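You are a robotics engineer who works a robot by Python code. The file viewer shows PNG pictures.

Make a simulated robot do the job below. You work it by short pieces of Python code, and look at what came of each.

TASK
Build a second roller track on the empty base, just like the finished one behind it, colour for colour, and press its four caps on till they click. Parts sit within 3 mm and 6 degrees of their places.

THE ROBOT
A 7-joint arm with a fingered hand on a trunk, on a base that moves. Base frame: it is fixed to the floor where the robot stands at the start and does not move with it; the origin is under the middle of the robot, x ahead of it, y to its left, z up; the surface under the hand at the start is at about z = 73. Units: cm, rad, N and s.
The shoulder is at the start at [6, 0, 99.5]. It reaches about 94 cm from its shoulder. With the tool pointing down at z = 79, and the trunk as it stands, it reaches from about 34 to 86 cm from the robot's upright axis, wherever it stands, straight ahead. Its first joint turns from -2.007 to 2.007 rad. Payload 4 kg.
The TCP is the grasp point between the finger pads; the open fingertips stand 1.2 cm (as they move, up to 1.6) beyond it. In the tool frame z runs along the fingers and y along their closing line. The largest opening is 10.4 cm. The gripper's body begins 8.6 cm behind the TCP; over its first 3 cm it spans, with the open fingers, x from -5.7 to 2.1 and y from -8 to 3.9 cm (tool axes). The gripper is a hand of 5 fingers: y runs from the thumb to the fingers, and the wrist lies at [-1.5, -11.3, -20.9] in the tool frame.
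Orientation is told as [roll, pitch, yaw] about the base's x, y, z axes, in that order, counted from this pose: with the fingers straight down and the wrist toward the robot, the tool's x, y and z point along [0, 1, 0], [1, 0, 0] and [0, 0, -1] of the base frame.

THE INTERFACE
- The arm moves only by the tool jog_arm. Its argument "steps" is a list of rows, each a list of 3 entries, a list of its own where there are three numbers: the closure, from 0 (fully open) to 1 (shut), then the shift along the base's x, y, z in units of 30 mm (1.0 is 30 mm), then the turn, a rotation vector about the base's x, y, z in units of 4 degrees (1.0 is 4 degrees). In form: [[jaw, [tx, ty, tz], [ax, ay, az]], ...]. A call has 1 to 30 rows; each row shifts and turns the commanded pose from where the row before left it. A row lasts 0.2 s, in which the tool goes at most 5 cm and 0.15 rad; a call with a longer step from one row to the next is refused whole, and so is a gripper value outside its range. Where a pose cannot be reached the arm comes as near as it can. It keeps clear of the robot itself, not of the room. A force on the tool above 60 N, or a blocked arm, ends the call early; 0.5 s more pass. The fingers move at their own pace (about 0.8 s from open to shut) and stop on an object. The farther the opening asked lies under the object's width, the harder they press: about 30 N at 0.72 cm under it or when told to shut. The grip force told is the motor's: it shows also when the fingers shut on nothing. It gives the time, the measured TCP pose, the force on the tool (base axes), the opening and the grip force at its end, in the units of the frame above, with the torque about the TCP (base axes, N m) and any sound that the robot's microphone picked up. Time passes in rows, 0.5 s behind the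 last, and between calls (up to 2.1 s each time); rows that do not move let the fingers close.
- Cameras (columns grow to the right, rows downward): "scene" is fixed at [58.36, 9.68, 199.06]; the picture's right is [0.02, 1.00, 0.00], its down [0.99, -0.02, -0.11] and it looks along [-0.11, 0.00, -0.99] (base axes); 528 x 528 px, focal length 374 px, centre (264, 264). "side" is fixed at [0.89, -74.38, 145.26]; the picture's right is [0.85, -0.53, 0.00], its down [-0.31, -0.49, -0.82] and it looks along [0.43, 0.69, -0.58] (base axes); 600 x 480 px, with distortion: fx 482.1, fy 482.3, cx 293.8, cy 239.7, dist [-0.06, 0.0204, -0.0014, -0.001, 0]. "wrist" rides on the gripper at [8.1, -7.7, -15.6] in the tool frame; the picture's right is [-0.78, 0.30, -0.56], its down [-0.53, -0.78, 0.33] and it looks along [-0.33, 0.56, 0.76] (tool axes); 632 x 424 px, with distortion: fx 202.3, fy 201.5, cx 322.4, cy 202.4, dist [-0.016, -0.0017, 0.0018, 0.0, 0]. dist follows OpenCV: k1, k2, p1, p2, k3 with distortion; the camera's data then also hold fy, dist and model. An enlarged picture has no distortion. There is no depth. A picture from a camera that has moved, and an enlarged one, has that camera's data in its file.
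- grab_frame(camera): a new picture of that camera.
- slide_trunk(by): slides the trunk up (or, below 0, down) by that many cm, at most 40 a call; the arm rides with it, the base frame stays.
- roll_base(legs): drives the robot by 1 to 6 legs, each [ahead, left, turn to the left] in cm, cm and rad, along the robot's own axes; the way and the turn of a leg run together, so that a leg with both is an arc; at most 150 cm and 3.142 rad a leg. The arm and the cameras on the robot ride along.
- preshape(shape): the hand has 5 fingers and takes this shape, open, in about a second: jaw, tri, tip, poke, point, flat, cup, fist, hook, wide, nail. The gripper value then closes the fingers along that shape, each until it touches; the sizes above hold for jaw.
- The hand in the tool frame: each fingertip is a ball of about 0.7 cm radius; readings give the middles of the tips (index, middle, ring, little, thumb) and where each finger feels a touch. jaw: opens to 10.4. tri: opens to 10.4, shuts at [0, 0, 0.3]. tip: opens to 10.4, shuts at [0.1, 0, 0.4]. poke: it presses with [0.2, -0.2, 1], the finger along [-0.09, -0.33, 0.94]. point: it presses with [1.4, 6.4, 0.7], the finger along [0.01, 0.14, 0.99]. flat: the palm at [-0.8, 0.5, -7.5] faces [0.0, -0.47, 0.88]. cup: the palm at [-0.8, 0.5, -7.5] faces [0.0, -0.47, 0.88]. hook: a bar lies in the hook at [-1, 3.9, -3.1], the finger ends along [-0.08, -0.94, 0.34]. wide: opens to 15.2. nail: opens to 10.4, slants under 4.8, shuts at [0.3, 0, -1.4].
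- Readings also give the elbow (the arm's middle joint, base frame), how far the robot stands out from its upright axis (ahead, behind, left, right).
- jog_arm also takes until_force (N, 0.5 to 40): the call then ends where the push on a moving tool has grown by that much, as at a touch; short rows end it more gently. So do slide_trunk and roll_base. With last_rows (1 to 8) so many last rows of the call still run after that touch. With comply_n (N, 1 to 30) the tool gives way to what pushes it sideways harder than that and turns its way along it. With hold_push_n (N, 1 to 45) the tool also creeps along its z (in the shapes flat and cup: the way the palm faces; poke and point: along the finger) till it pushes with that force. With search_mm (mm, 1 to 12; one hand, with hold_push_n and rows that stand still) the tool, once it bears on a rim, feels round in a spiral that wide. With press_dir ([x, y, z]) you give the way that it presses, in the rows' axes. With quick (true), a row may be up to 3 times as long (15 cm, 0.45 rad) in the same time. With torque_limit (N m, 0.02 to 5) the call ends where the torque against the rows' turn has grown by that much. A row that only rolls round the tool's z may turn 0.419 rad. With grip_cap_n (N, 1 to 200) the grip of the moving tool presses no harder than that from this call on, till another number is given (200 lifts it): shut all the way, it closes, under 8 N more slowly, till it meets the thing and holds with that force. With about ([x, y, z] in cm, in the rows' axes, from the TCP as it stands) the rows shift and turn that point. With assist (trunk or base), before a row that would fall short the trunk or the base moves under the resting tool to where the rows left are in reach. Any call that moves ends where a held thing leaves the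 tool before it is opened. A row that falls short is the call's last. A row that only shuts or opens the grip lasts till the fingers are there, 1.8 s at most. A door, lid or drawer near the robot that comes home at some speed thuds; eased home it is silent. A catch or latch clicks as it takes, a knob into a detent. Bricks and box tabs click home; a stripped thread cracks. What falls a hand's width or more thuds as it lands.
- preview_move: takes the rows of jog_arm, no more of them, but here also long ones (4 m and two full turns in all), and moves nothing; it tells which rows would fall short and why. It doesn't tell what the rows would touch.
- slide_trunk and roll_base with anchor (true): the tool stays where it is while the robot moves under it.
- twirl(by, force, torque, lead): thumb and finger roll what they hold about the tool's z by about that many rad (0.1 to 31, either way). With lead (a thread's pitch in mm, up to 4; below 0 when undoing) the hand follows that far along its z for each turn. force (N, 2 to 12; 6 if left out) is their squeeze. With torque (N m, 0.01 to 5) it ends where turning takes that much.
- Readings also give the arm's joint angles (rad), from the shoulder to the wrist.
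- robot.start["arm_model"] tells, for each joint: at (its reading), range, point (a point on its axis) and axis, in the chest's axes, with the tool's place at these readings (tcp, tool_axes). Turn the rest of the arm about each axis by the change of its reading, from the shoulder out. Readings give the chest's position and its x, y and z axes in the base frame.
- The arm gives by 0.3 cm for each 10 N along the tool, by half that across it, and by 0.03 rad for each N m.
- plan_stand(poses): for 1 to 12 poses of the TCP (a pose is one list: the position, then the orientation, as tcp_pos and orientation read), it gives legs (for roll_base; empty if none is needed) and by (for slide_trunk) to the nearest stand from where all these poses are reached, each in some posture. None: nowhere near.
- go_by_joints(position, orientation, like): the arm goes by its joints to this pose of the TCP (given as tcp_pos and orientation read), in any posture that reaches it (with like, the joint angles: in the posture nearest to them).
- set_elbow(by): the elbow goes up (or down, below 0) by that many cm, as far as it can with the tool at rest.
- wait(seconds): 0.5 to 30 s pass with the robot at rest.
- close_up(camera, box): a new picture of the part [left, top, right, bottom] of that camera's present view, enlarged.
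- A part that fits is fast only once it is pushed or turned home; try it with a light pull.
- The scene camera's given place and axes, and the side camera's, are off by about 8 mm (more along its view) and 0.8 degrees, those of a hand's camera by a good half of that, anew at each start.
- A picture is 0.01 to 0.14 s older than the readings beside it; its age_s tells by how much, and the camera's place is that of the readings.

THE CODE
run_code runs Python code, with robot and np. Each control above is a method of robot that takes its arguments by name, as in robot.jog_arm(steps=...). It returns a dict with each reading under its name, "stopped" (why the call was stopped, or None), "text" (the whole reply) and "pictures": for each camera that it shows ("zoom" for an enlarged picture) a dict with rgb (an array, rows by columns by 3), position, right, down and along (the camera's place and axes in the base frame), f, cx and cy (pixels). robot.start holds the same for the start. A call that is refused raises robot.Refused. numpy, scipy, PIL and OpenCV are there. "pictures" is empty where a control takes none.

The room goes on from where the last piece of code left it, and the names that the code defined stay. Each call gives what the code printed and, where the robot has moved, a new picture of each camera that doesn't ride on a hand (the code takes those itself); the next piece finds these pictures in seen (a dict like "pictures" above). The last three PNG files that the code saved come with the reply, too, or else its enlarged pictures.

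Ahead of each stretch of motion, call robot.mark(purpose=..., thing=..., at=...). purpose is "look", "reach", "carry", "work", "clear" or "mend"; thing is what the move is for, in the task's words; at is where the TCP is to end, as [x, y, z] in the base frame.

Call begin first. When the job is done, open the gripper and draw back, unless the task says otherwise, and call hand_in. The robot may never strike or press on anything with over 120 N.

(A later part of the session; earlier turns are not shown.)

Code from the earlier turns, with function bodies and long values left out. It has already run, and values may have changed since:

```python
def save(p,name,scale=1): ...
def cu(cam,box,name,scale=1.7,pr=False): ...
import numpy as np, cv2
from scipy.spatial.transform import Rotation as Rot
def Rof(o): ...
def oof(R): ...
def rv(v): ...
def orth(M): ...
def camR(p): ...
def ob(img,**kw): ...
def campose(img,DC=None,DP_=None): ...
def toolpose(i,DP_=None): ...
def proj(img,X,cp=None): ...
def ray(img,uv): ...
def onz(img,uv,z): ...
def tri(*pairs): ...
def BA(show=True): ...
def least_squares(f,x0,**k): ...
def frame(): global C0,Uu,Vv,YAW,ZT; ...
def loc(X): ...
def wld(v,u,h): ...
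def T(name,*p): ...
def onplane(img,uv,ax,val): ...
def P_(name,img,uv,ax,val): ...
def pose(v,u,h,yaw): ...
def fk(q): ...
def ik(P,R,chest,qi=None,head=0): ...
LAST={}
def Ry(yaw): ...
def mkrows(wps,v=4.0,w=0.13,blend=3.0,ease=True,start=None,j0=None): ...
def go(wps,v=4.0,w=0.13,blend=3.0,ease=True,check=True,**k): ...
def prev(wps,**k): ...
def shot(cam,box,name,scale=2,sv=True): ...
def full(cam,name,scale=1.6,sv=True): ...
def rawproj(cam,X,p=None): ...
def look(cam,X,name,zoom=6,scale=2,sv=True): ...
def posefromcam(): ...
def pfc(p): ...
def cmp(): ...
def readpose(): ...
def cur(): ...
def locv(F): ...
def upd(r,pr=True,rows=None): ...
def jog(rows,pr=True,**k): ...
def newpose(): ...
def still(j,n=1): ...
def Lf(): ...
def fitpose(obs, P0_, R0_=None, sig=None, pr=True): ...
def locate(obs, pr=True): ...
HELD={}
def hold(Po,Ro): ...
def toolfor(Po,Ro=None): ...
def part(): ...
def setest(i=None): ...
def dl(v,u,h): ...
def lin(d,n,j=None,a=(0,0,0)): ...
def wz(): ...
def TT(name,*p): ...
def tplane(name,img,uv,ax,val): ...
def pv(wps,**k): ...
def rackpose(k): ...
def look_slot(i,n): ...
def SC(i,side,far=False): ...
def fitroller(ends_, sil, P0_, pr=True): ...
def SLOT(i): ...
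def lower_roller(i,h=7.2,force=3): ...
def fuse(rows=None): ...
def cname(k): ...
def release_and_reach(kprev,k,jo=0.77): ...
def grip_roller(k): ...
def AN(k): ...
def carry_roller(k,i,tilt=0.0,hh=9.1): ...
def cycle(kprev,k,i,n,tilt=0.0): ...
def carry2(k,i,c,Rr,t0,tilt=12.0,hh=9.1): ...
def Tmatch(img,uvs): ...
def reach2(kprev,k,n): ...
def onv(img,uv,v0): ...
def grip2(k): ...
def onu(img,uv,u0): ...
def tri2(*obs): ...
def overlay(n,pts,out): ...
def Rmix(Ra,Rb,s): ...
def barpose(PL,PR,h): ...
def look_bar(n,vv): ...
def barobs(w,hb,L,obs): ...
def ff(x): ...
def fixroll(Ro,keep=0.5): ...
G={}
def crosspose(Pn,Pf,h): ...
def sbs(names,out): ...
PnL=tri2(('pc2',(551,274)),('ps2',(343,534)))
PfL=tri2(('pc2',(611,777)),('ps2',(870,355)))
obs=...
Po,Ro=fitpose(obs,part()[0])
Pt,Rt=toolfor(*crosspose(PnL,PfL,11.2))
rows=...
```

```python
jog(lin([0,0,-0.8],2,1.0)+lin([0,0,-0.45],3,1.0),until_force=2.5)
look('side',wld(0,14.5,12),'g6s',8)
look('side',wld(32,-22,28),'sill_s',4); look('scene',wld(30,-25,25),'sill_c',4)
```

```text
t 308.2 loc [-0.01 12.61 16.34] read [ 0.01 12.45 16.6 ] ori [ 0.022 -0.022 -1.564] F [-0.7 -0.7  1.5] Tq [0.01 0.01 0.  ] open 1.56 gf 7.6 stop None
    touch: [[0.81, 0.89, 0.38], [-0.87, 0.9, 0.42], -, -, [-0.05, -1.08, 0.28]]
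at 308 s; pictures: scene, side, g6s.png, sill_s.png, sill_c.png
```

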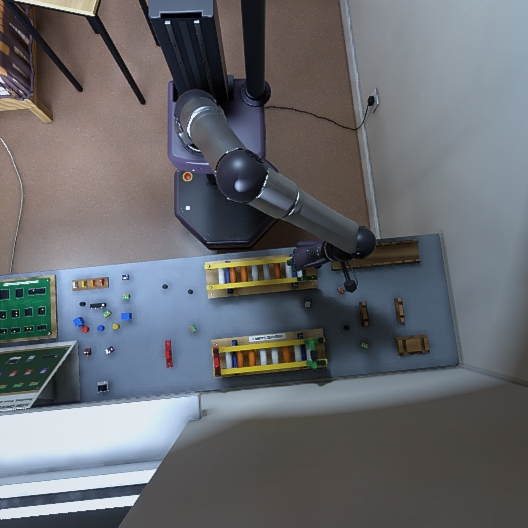

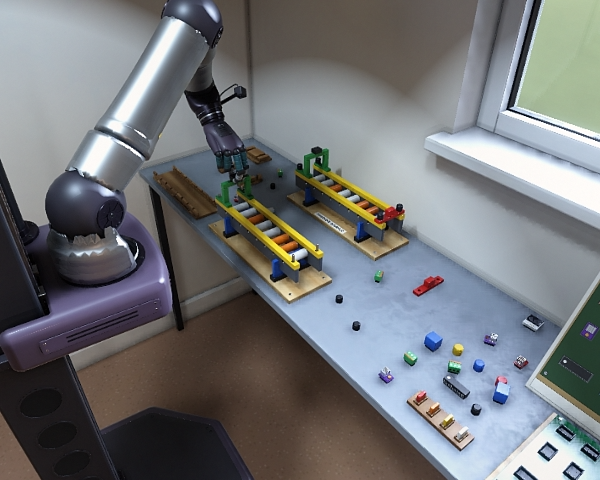

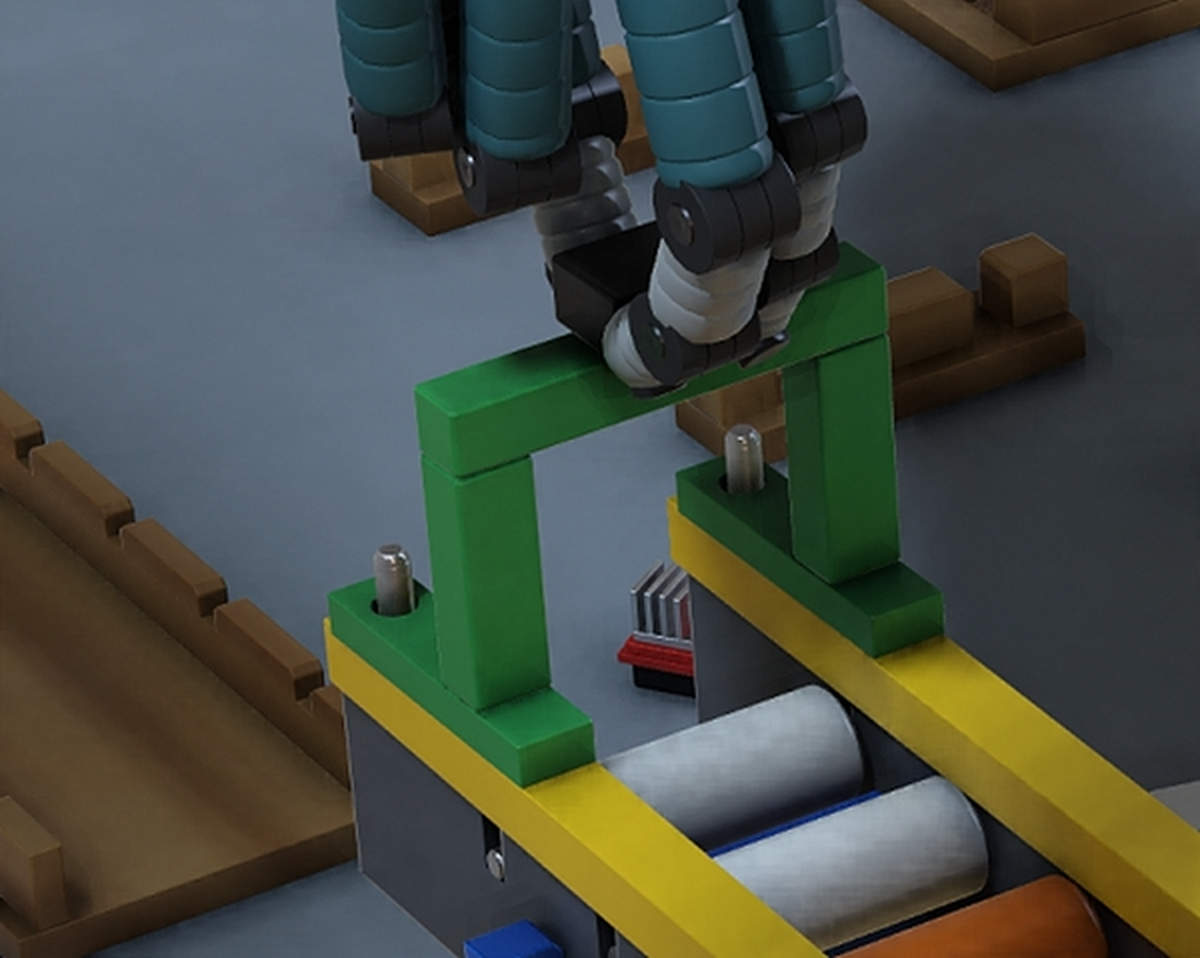

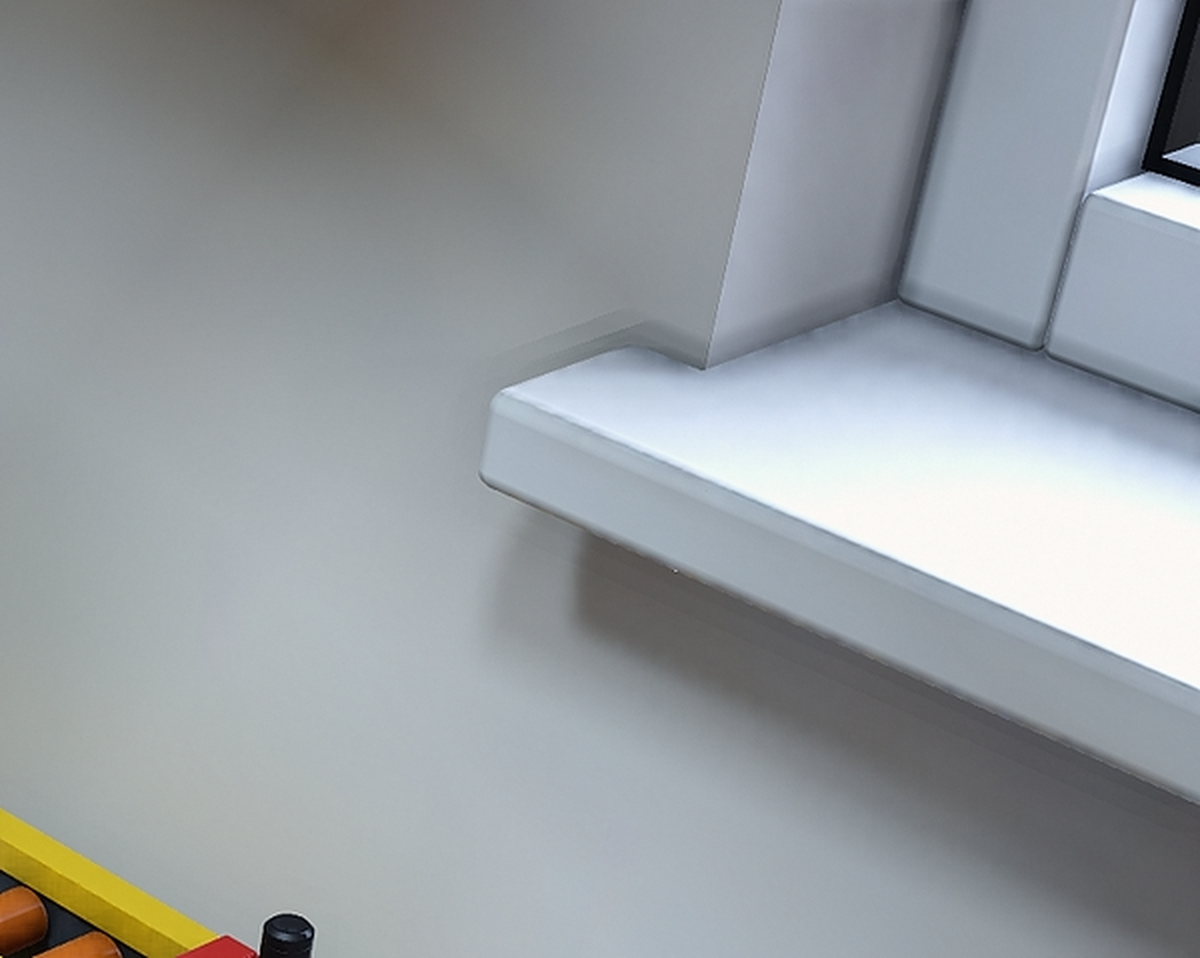

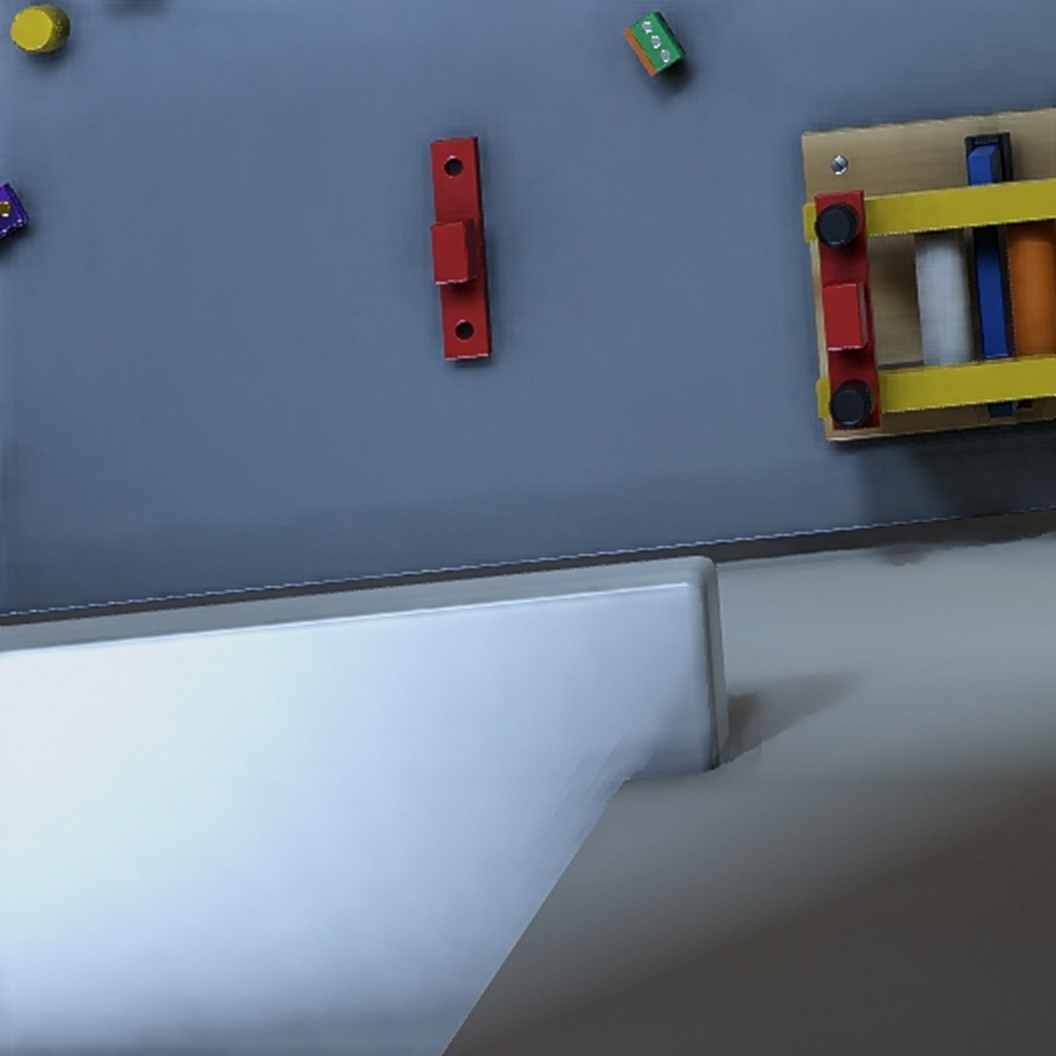

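```python
tri2(('sill_s',(480,486)),('sill_c',(714,557))); tri2(('sill_s',(704,369)),('sill_c',(625,779)))
PS0=(G['rn']+G['rf'])/2; PS0[2]=ZT; d=G['rf']-G['rn']; ys=np.arctan2(d[1],d[0]); RS0=rv([0,0,ys-YAW])@Lf()
print({n:(RS0.T@(G[n]-PS0)).round(2) for n in G if n[0] in 'rkp'})
gS=PS0+RS0@np.array([0.02,-0.06,2.05]); RS=Ry(ys-np.pi/2)
P,R=cur()
robot.mark(purpose='clear',thing='green arch',at=(P+[0,0,3]).tolist())
jog(still(0.72,1)+lin([0,0,0.8],1,0.72)+lin([0,0,1.7],1,0.72),pr=False)
robot.mark(purpose='reach',thing='red stop',at=gS.tolist())
P,R=cur(); l=loc(P)
wps=[(wld(0.2,10.5,20.2),R,0.74),(wld(8,-25,16),RS,0.76),(wld(15.5,-32.9,4.9),RS,0.76),(gS+[0,0,2.0],RS,0.76)]
kw=dict(v=3.8,w=0.14,blend=[2,6,3.0])
r=prev(wps,**kw)
```

```text
[ 31.25 -18.74  26.95] res [[-3.0, 0.0], [-1.0, 1.0]]
[ 36.97 -21.42  30.01] res [[-2.0, 0.0], [-1.0, 1.0]]
{'rn': array([-3.3 , -0.  ,  0.75]), 'rf': array([ 3.3 , -0.  ,  0.73]), 'k_nr': array([-1.14, -0.63,  2.34]), 'k_nl': array([-1.12,  0.68,  2.27]), 'k_fr': array([ 1.16, -0.65,  2.33]), 'k_fl': array([1.2 , 0.69, 2.28]), 'p_fr': array([ 4.38, -0.87,  0.68]), 'p_fl': array([4.42, 0.91, 0.67])}
19 rows
every row is in reach
fingertips at the last pose, as now bent (base frame): [[72.8, -23.2, 76.6], [71.1, -23.3, 76.6], [69.2, -20.5, 82.6], [68.1, -20.5, 83.1], [71.5, -18.7, 76.7]]
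at 310 s; pictures: scene, side
```

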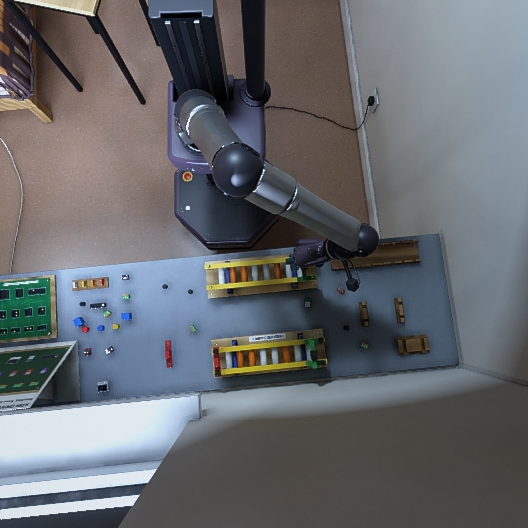

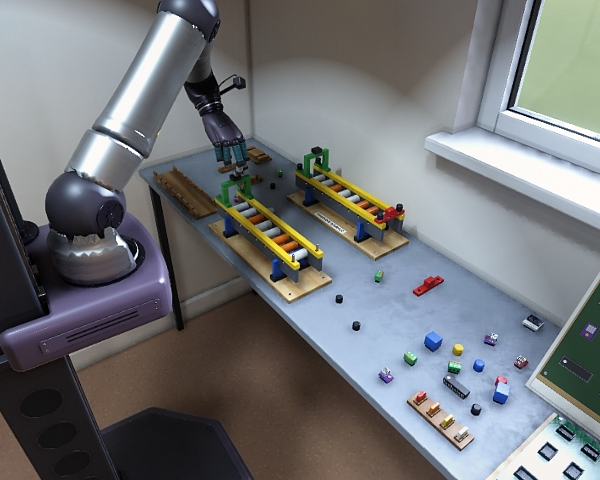

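```python
go(wps,**kw); print(LAST['joint angles'])
look('wrist',gS-[0,0,1],'e1w',2.8); look('side',wld(25,-29,12),'e1s',3)
```

```text
t 314.2 loc [ 23.24 -33.02   3.97] read [ 23.24 -33.06   3.96] ori [ 0.003 -0.002 -1.568] F [0.7 1.1 0.9] Tq [0.01 0.04 0.01] open 2.55 gf 0.1 stop None
[0.241, 1.311, 0.389, 0.901, 1.967, -1.148, -1.162]
at 314 s; pictures: scene, side, e1w.png, e1s.png
```

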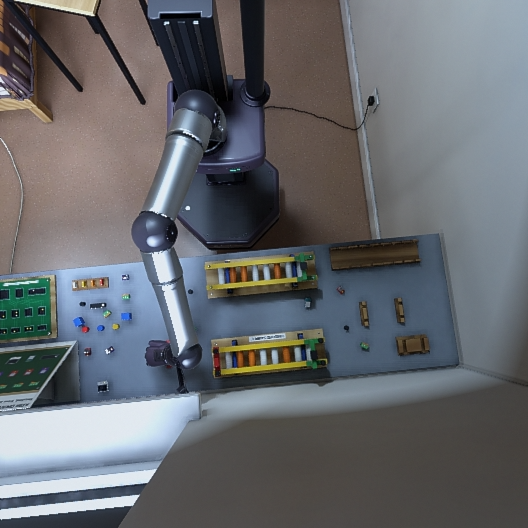

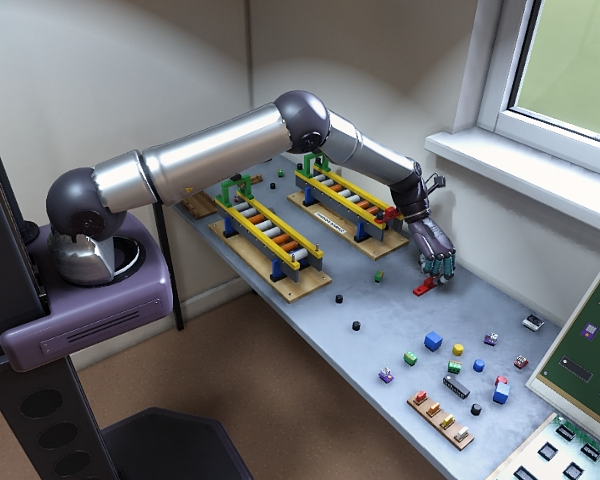

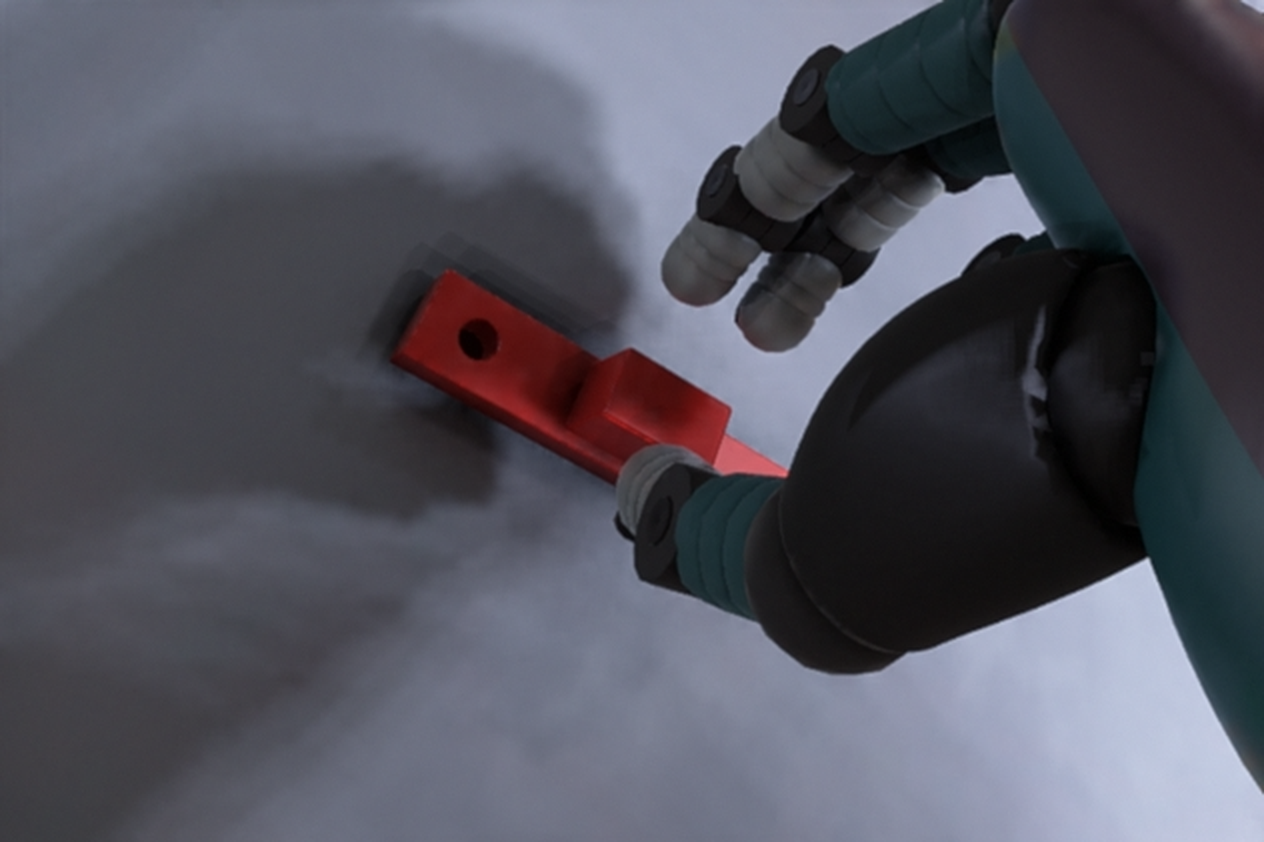

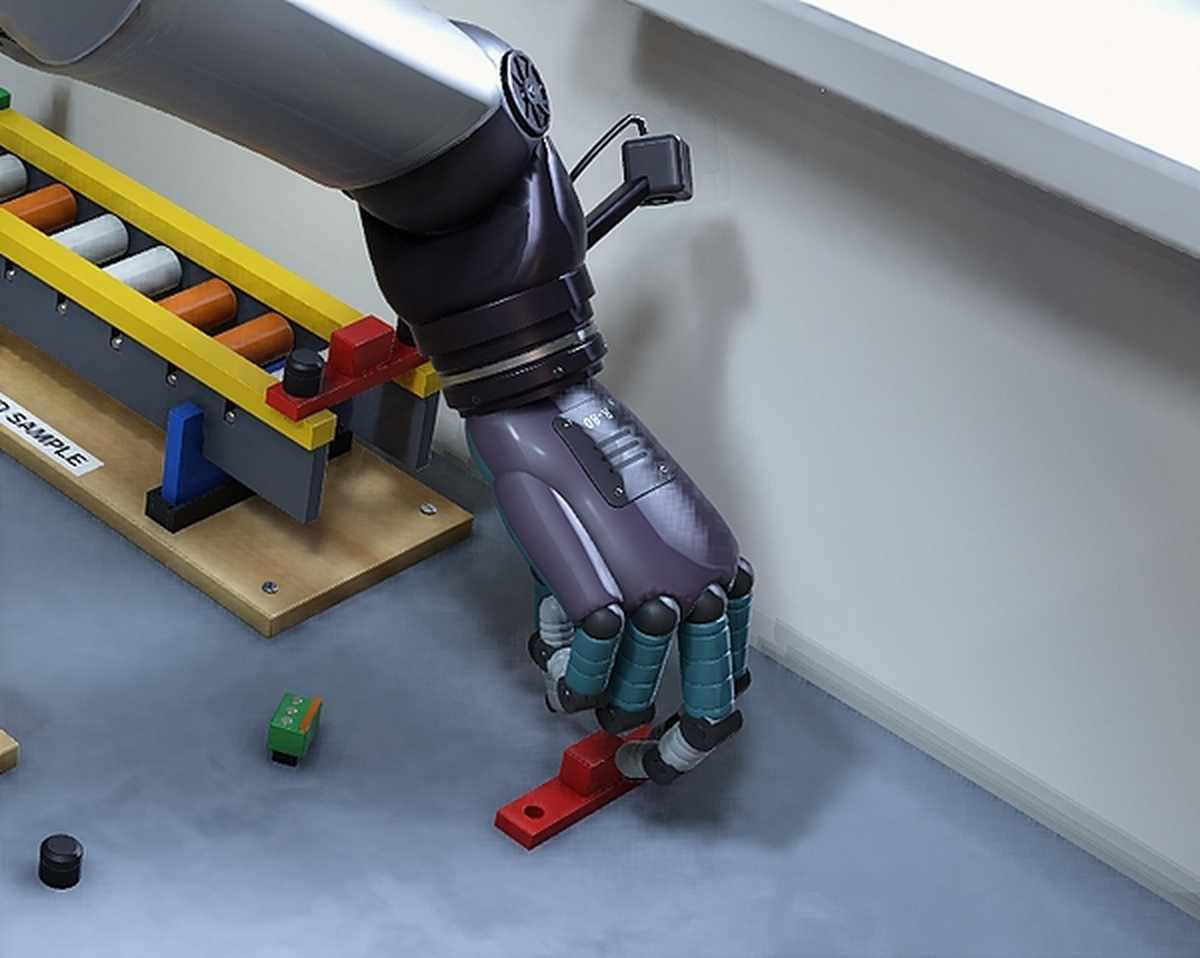

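```python
locate([('e1w',G['rf'],(478,339)),('e1w',G['p_fr'],(447,268)),('e1w',G['k_fr'],(631,347)),('e1w',G['k_fl'],(604,408)),('e1w',G['k_nr'],(732,409))]+Tmatch('e1s',[(567,424),(619,492),(665,471)]))
go([(gS+[0,0,1.4],RS),(gS,RS)],v=0.5,blend=0.3,ease=False,until_force=3)
assert LAST['stopped'] is None
jog(still(1.0,1),grip_cap_n=8); print(LAST['fingertips'])
hold(PS0,RS0)
look('wrist',gS-[0,0,1],'e2w',2.8); look('scene',wld(0,-16,10),'pc3',12); look('side',wld(0,-16,10.5),'ps3',10)
```

```text
hand [ 23.23 -33.04   3.85] moved [-0.   -0.01 -0.12] [0.0006 0.0005 0.0001] res [ 2. -1.  1.  1.  1. -1. -4.  4. -0. -1. -0. -1. -1.  1. -2. -2.]
t 316.0 loc [ 23.11 -32.93   2.09] read [ 23.13 -33.11   2.27] ori [ 0.003 -0.001 -1.569] F [-0.2 -0.7 -0.2] Tq [-0.01 -0.01 -0.01] open 2.55 gf 0.1 stop None
t 317.7 loc [ 23.08 -32.94   2.13] read [ 23.06 -32.96   2.29] ori [ 0.004 -0.002 -1.568] F [-0.6  0.5  0.8] Tq [-0.04 -0.02 -0.03] open 0.92 gf 7.7 stop None
    mean force: [-0.22, -0.09, 0.39] | touch: [[0.92, 0.36, 0.41], [-0.88, 0.44, 0.3], -, -, [-0.07, -0.92, 0.28]]
[[0.93, 0.86, 0.38], [-0.91, 1.1, 0.36], [-2.36, -0.75, -6.08], [-3.64, -0.81, -6.72], [-0.03, -1.5, 0.26]]
in tool [-0.   -0.08  2.13]
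at 318 s; pictures: scene, side, e2w.png, pc3.png, ps3.png
```

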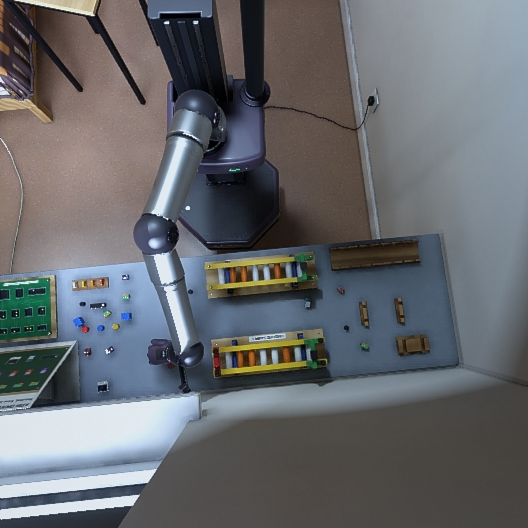

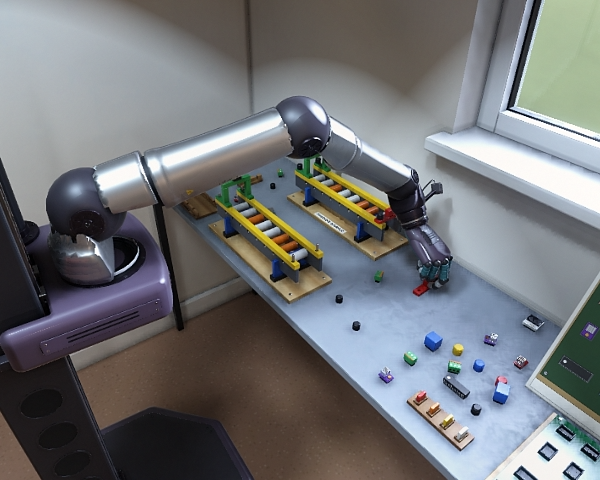

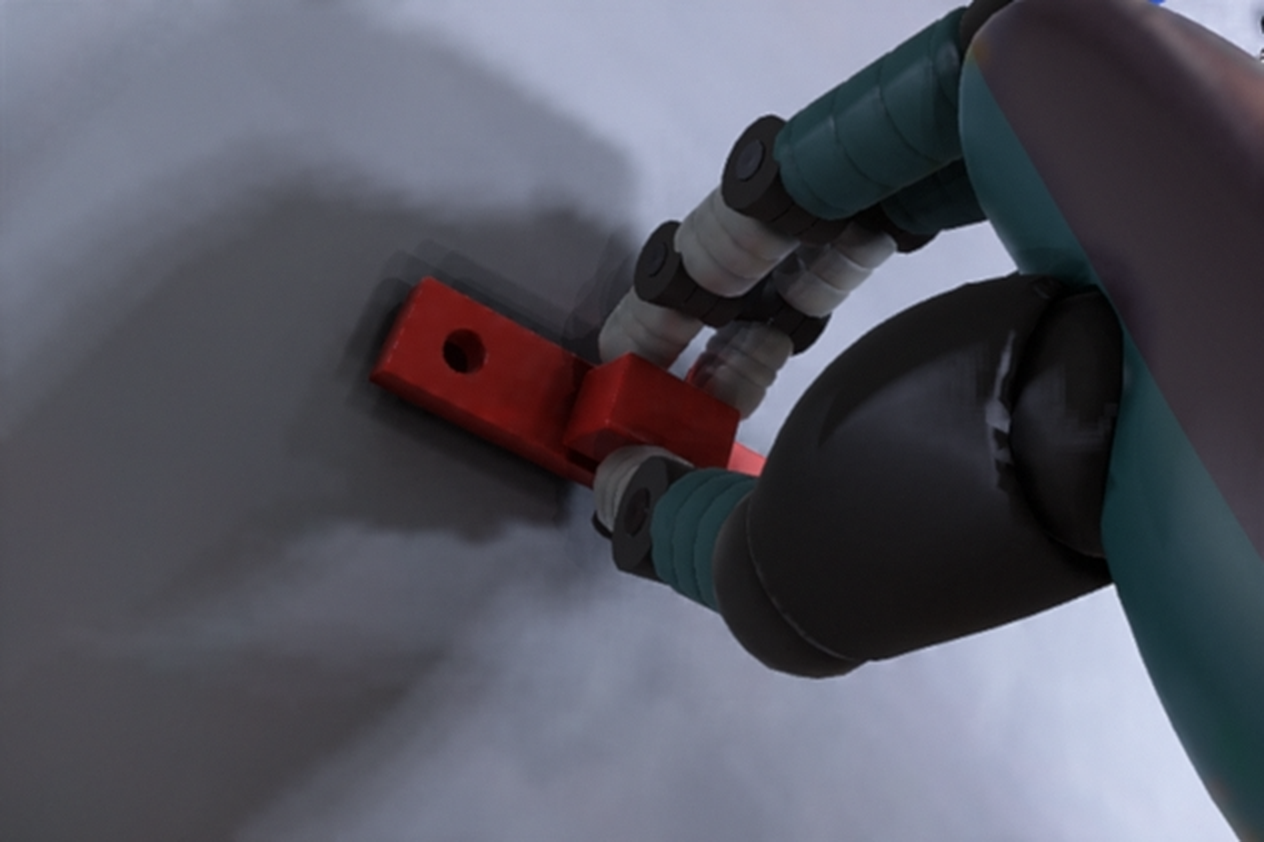

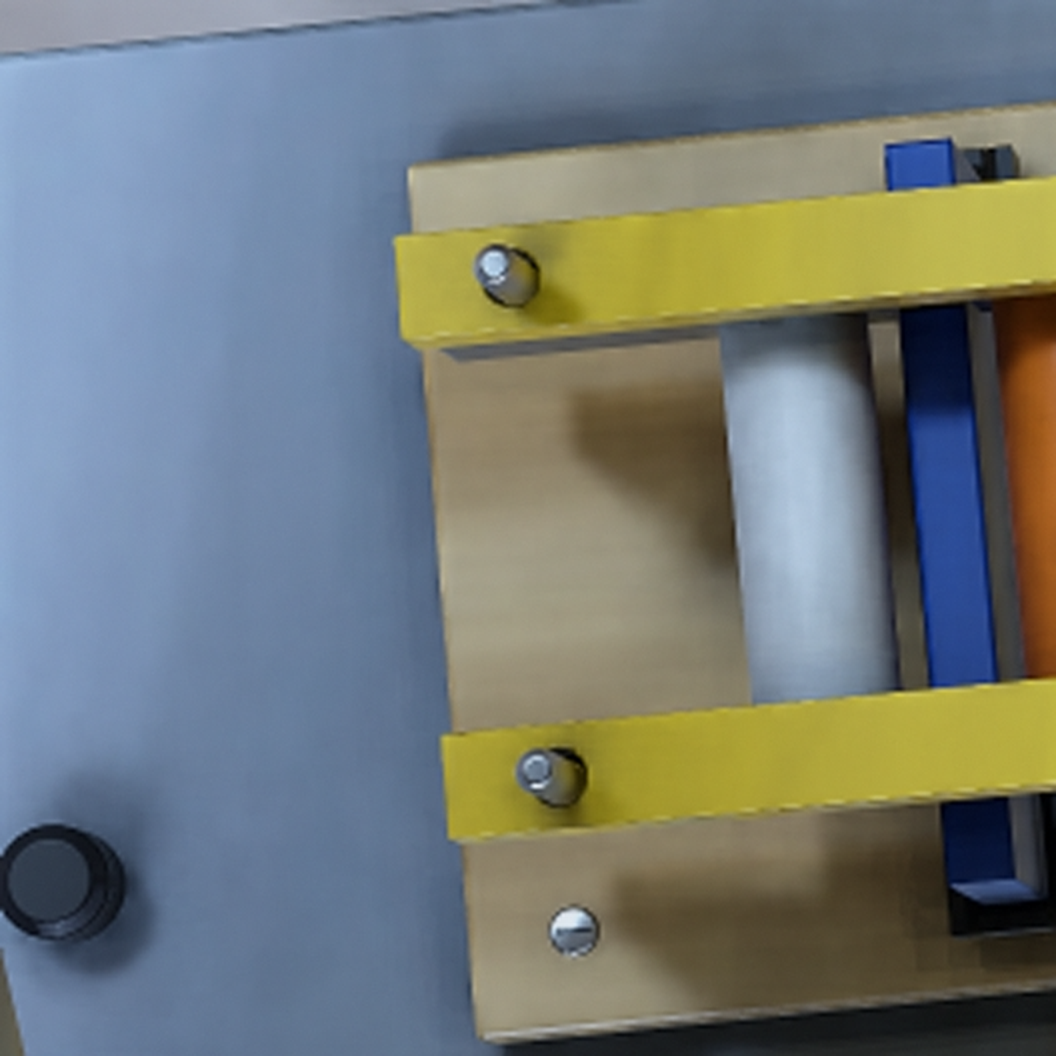

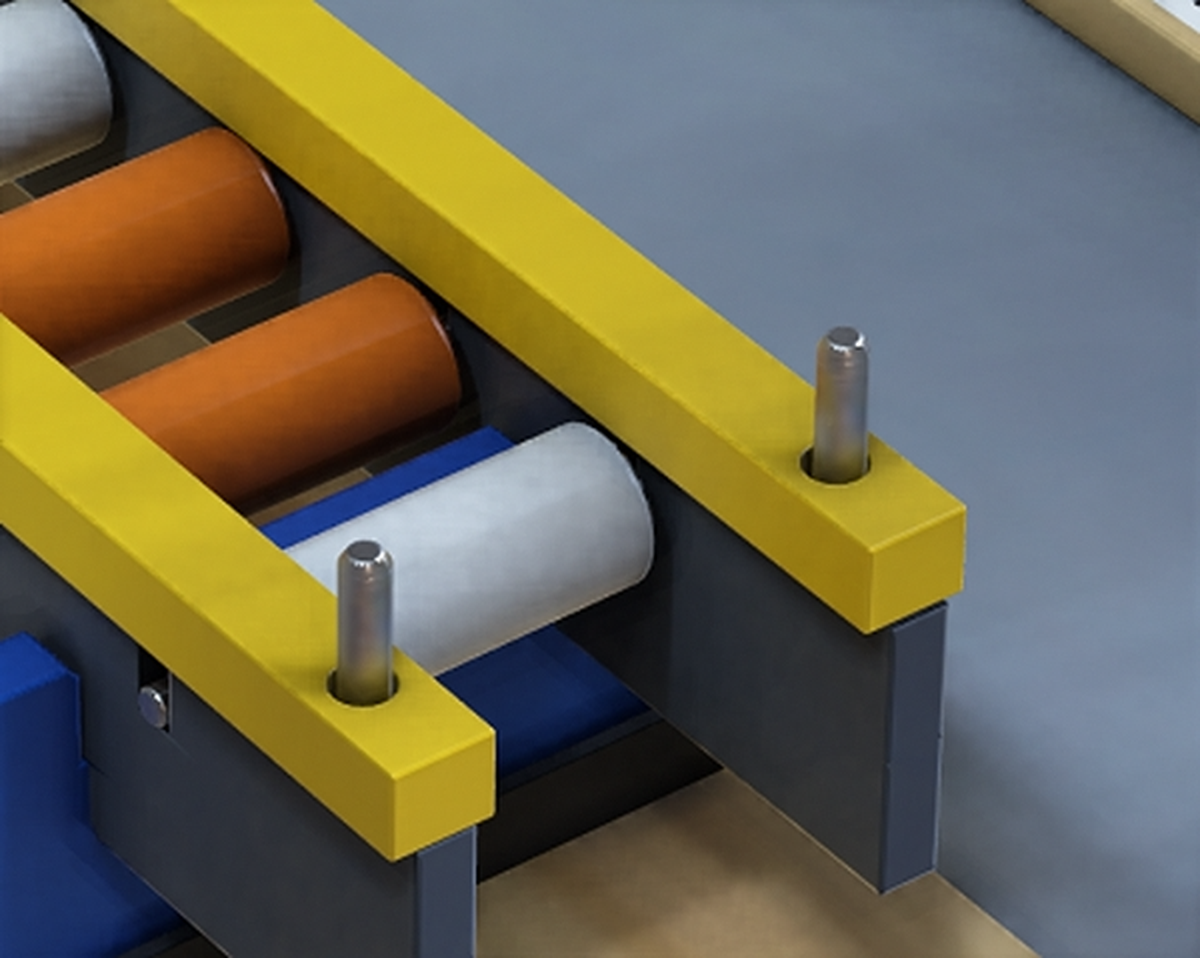

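```python
PnR=tri2(('pc3',(494,264)),('ps3',(365,551))); PfR=tri2(('pc3',(536,769)),('ps3',(844,336)))
for a,b in [((395,238),(396,778)),((402,341),(495,731)),((442,736),(873,548)),((450,840),(966,504))]: tri2(('pc3',a),('ps3',b))
P,R=cur(); HELD['t']=np.array([0,-0.25,2.13])
Pt,Rt=toolfor(*crosspose(PnR,PfR,11.55))
robot.mark(purpose='carry',thing='red stop',at=(Pt-[0,0,2.2]).tolist())
wps=[(P+[0,0,2.2],R),(wld(16,-32.9,5.2),R),(wld(8.5,-27,15.8),Rt),(Pt+[0,0,1.8],Rt),(Pt,Rt)]
kw=dict(v=3.3,w=0.13,blend=[1.2,2.5,3,1.5])
assert pv(wps,**kw); go(wps,**kw); print(LAST['joint angles'])
look('wrist',wld(1.5,-16,11.5),'e3w',3.2); look('side',wld(0,-16,12),'e3s',8); look('scene',wld(0,-16,13),'e3c',8)
```

```text
[ -3.31 -16.07  11.02] res [[-0.0, 1.0], [-1.0, -0.0]]
[  3.26 -16.05  11.02] res [[-0.0, 1.0], [-1.0, -0.0]]
[ -4.01 -17.58   9.22] res [[-1.0, 1.0], [-1.0, -0.0]]
[ -2.66 -17.58   9.23] res [[0.0, -1.0], [1.0, 0.0]]
[  2.58 -17.47   9.27] res [[-1.0, 1.0], [-1.0, -0.0]]
[  3.93 -17.46   9.27] res [[0.0, -0.0], [0.0, 0.0]]
14 every row is in reach
t 321.7 loc [ -0.07 -16.19  13.66] read [ -0.14 -16.23  13.75] ori [ 0.002  0.003 -1.568] F [ 0.2 -0.  -0.4] Tq [-0.02  0.02 -0.01] open 0.97 gf 7.8 stop None
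    touch: [[0.94, 0.58, 0.43], [-0.89, 0.55, 0.25], -, -, [0.03, -0.86, 0.38]]
[0.134, 0.661, 0.496, 1.951, 2.063, -1.127, -0.581]
at 322 s; pictures: scene, side, e3w.png, e3s.png, e3c.png
```

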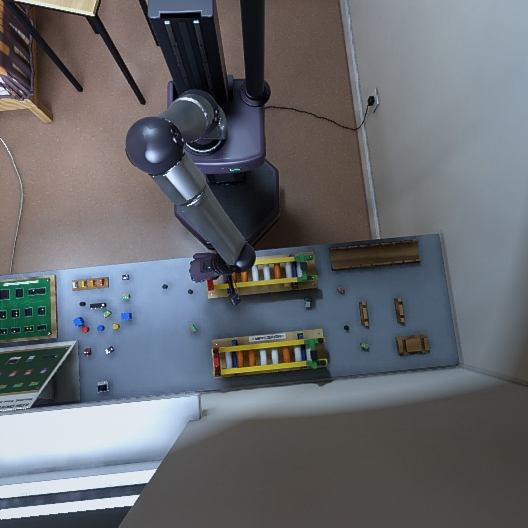

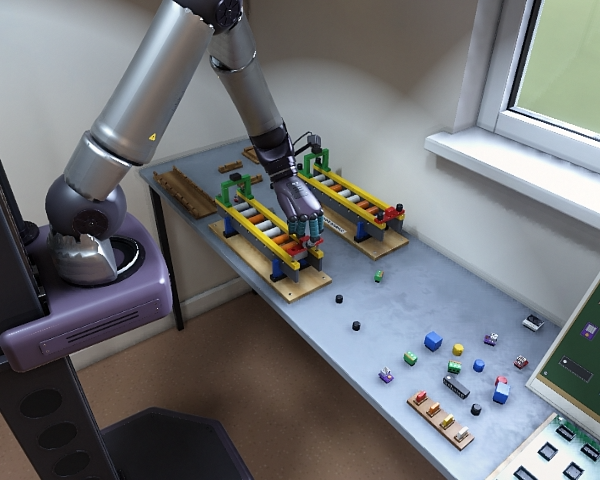

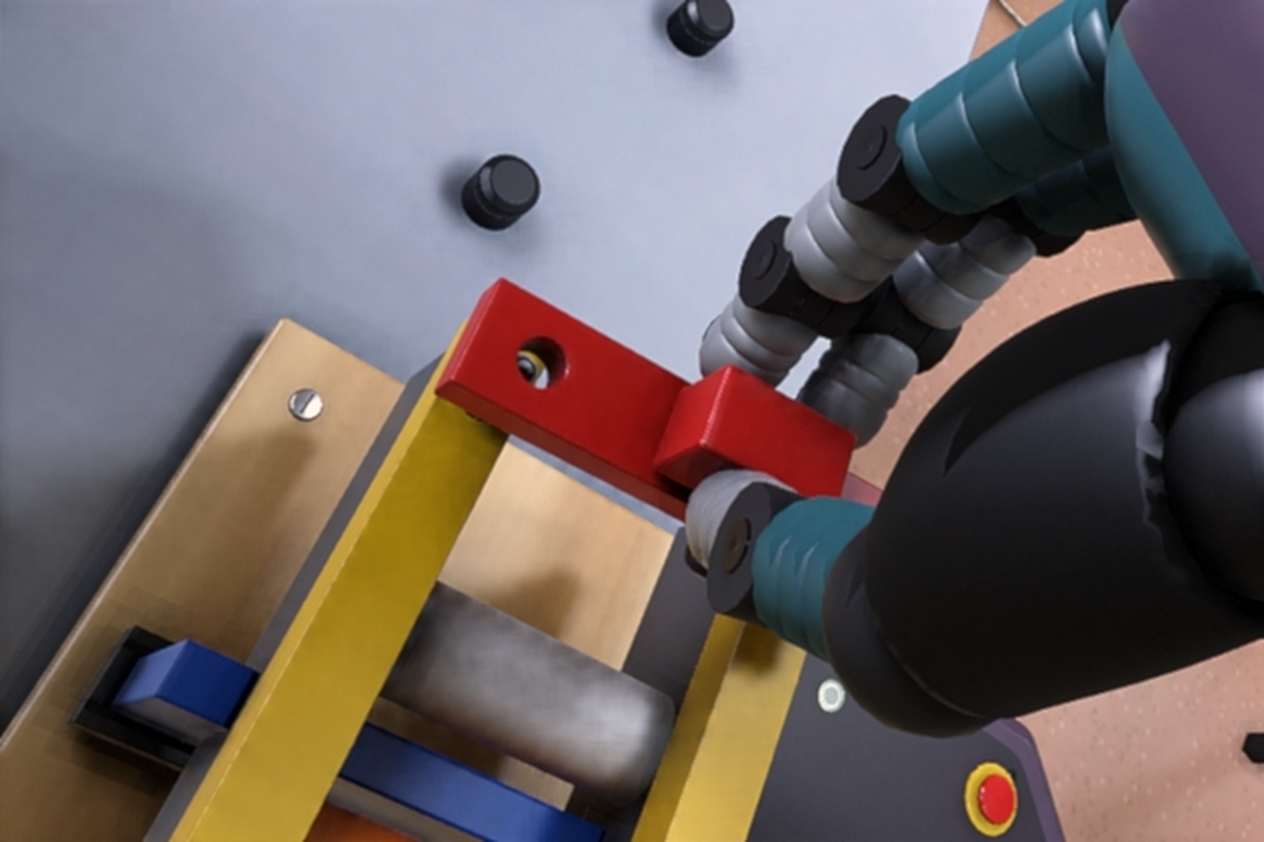

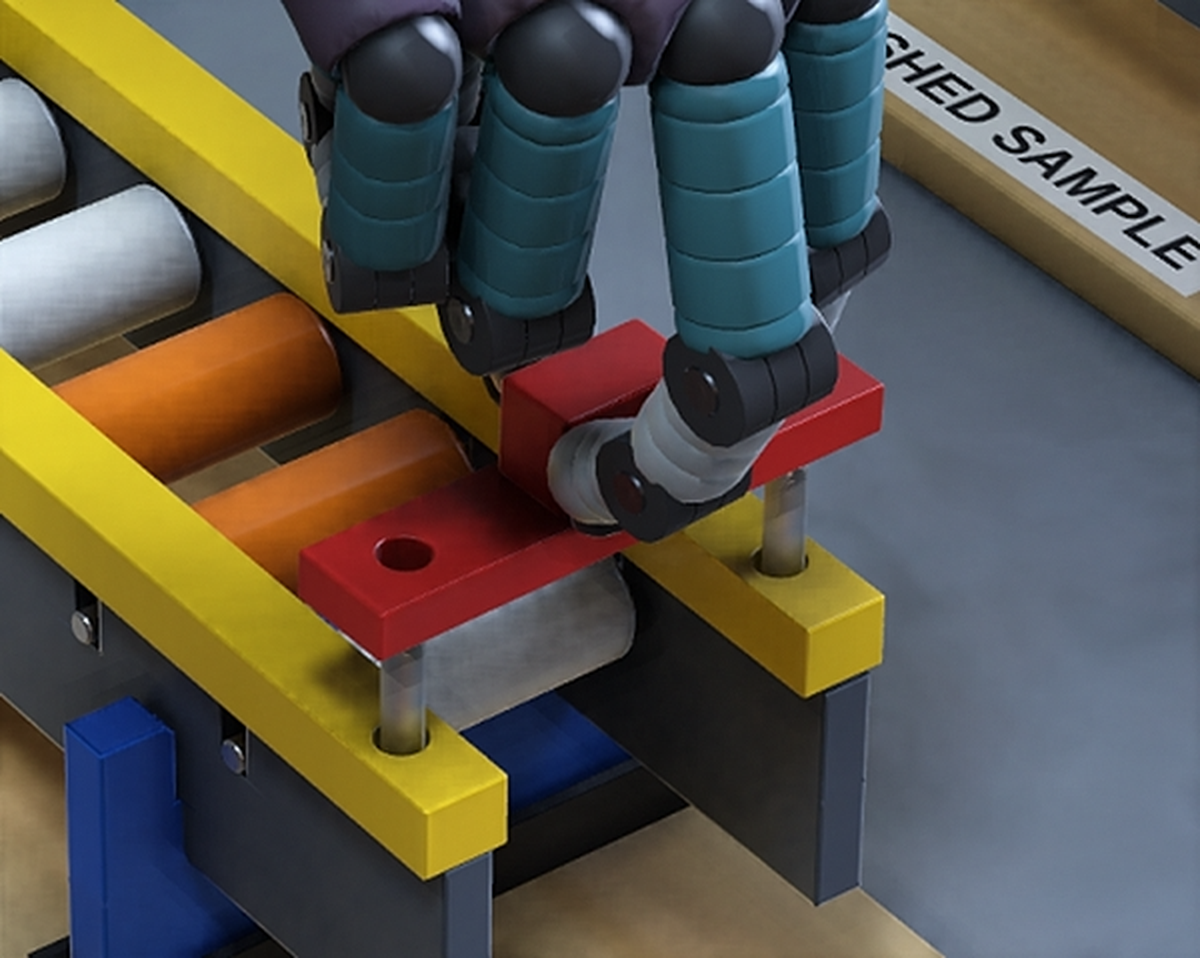

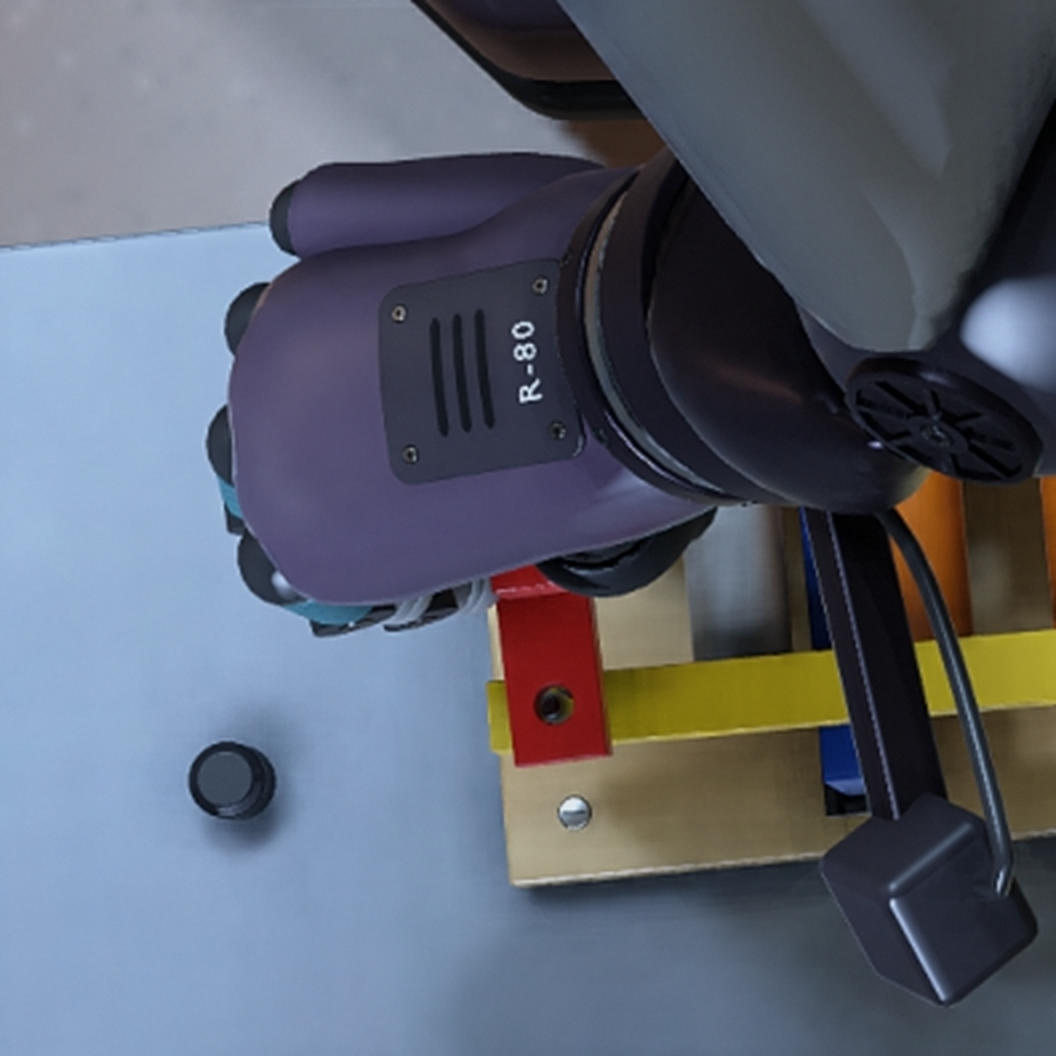

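```python
locate(Tmatch('e3c',[(399,313),(540,285),(410,455),(558,431)])+[('e3w','b_fr',(305,404))])
obs=[('e3w',(3.3,0,.73),(542,363)),('e3w',(4.4,-.88,.7),(501,278)),('e3w',(4.4,.88,.7),(443,384)),('e3w',(1.15,-.66,2.31),(729,365)),('e3w',(1.15,.66,2.31),(702,444)),('e3w',(-1.15,-.66,2.31),(856,434)),
('e3s',(-3.3,0,.73),(404,553)),('e3s',(-4.4,.88,.7),(300,552)),('e3s',(-4.4,-.88,.7),(384,615)),('e3s',(-4.4,-.88,0),(381,662)),('e3s',(4.4,-.88,.7),(885,386)),('e3s',(4.4,-.88,0),(882,430)),('e3s',(-1.15,.66,2.31),(503,377)),('e3s',(1.15,.66,2.31),(638,319)),
('e3c',(3.3,0,.73),(554,705)),('e3c',(4.4,-.88,.7),(515,767)),('e3c',(4.4,.88,.7),(607,755))]
Po,Ro=fitpose(obs,part()[0]); hold(Po,Ro)
print(loc(Po+Ro@np.array([-3.3,0,0])).round(2),loc(Po+Ro@np.array([3.3,0,0])).round(2))
Pt,Rt=toolfor(*crosspose(PnR,PfR,11.2)); print(locv(Pt-cur()[0]).round(2),np.degrees(Rot.from_matrix(Rt@cur()[1].T).as_rotvec()).round(2))
assert np.linalg.norm((Pt-cur()[0])[:2])<0.35
rows=mkrows([(Pt,Rt)],v=0.2,w=0.012,ease=False)+mkrows([(Pt-[0,0,0.85],Rt)],v=0.25,ease=False,start=(Pt,Rt))
jog(rows,until_force=2.5)
look('wrist',wld(1.5,-16,11.5),'e4w',3.2); look('side',wld(0,-16,12),'e4s',8)
```

```text
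hand [ -0.06 -16.17  13.65] moved [ 0.    0.02 -0.02] [0.0005 0.0011 0.0001] res [-0. -0.  0.  0.  0. -0. -0. -1.  1.  2.]
part at [  0.   -15.95  11.52] tilt deg (about v,u,z) [0.59 1.51 2.47] sd [0.01 0.02 0.02] [0.79 0.25 0.21]
  res [-1.  0. -3. -0.  4. -3.  0. -1. -2.  1. -1.  0.  2.  0. -0.  1. -1.  2.  0. -3. -1.  1. -1. -1.  1. -0. -2. -0. -1. -2.  0.  0. -0. -1.]
in tool [ 0.06 -0.21  2.13]
[ -3.3 -16.1  11.6] [  3.3  -15.81  11.43]
[-0.09 -0.08 -0.32] [-0.47 -1.55 -2.3 ]
t 324.2 loc [ -0.17 -16.27  12.49] read [ -0.22 -16.44  12.63] ori [ 0.027 -0.008 -1.607] F [ 0.5  0.5 -1.5] Tq [-0.03  0.02  0.04] open 0.91 gf 8.0 stop None
    touch: [[0.88, 0.44, 0.4], [-0.87, 0.48, 0.39], -, -, [0.2, -0.96, 0.34]]
at 324 s; pictures: scene, side, e4w.png, e4s.png
```

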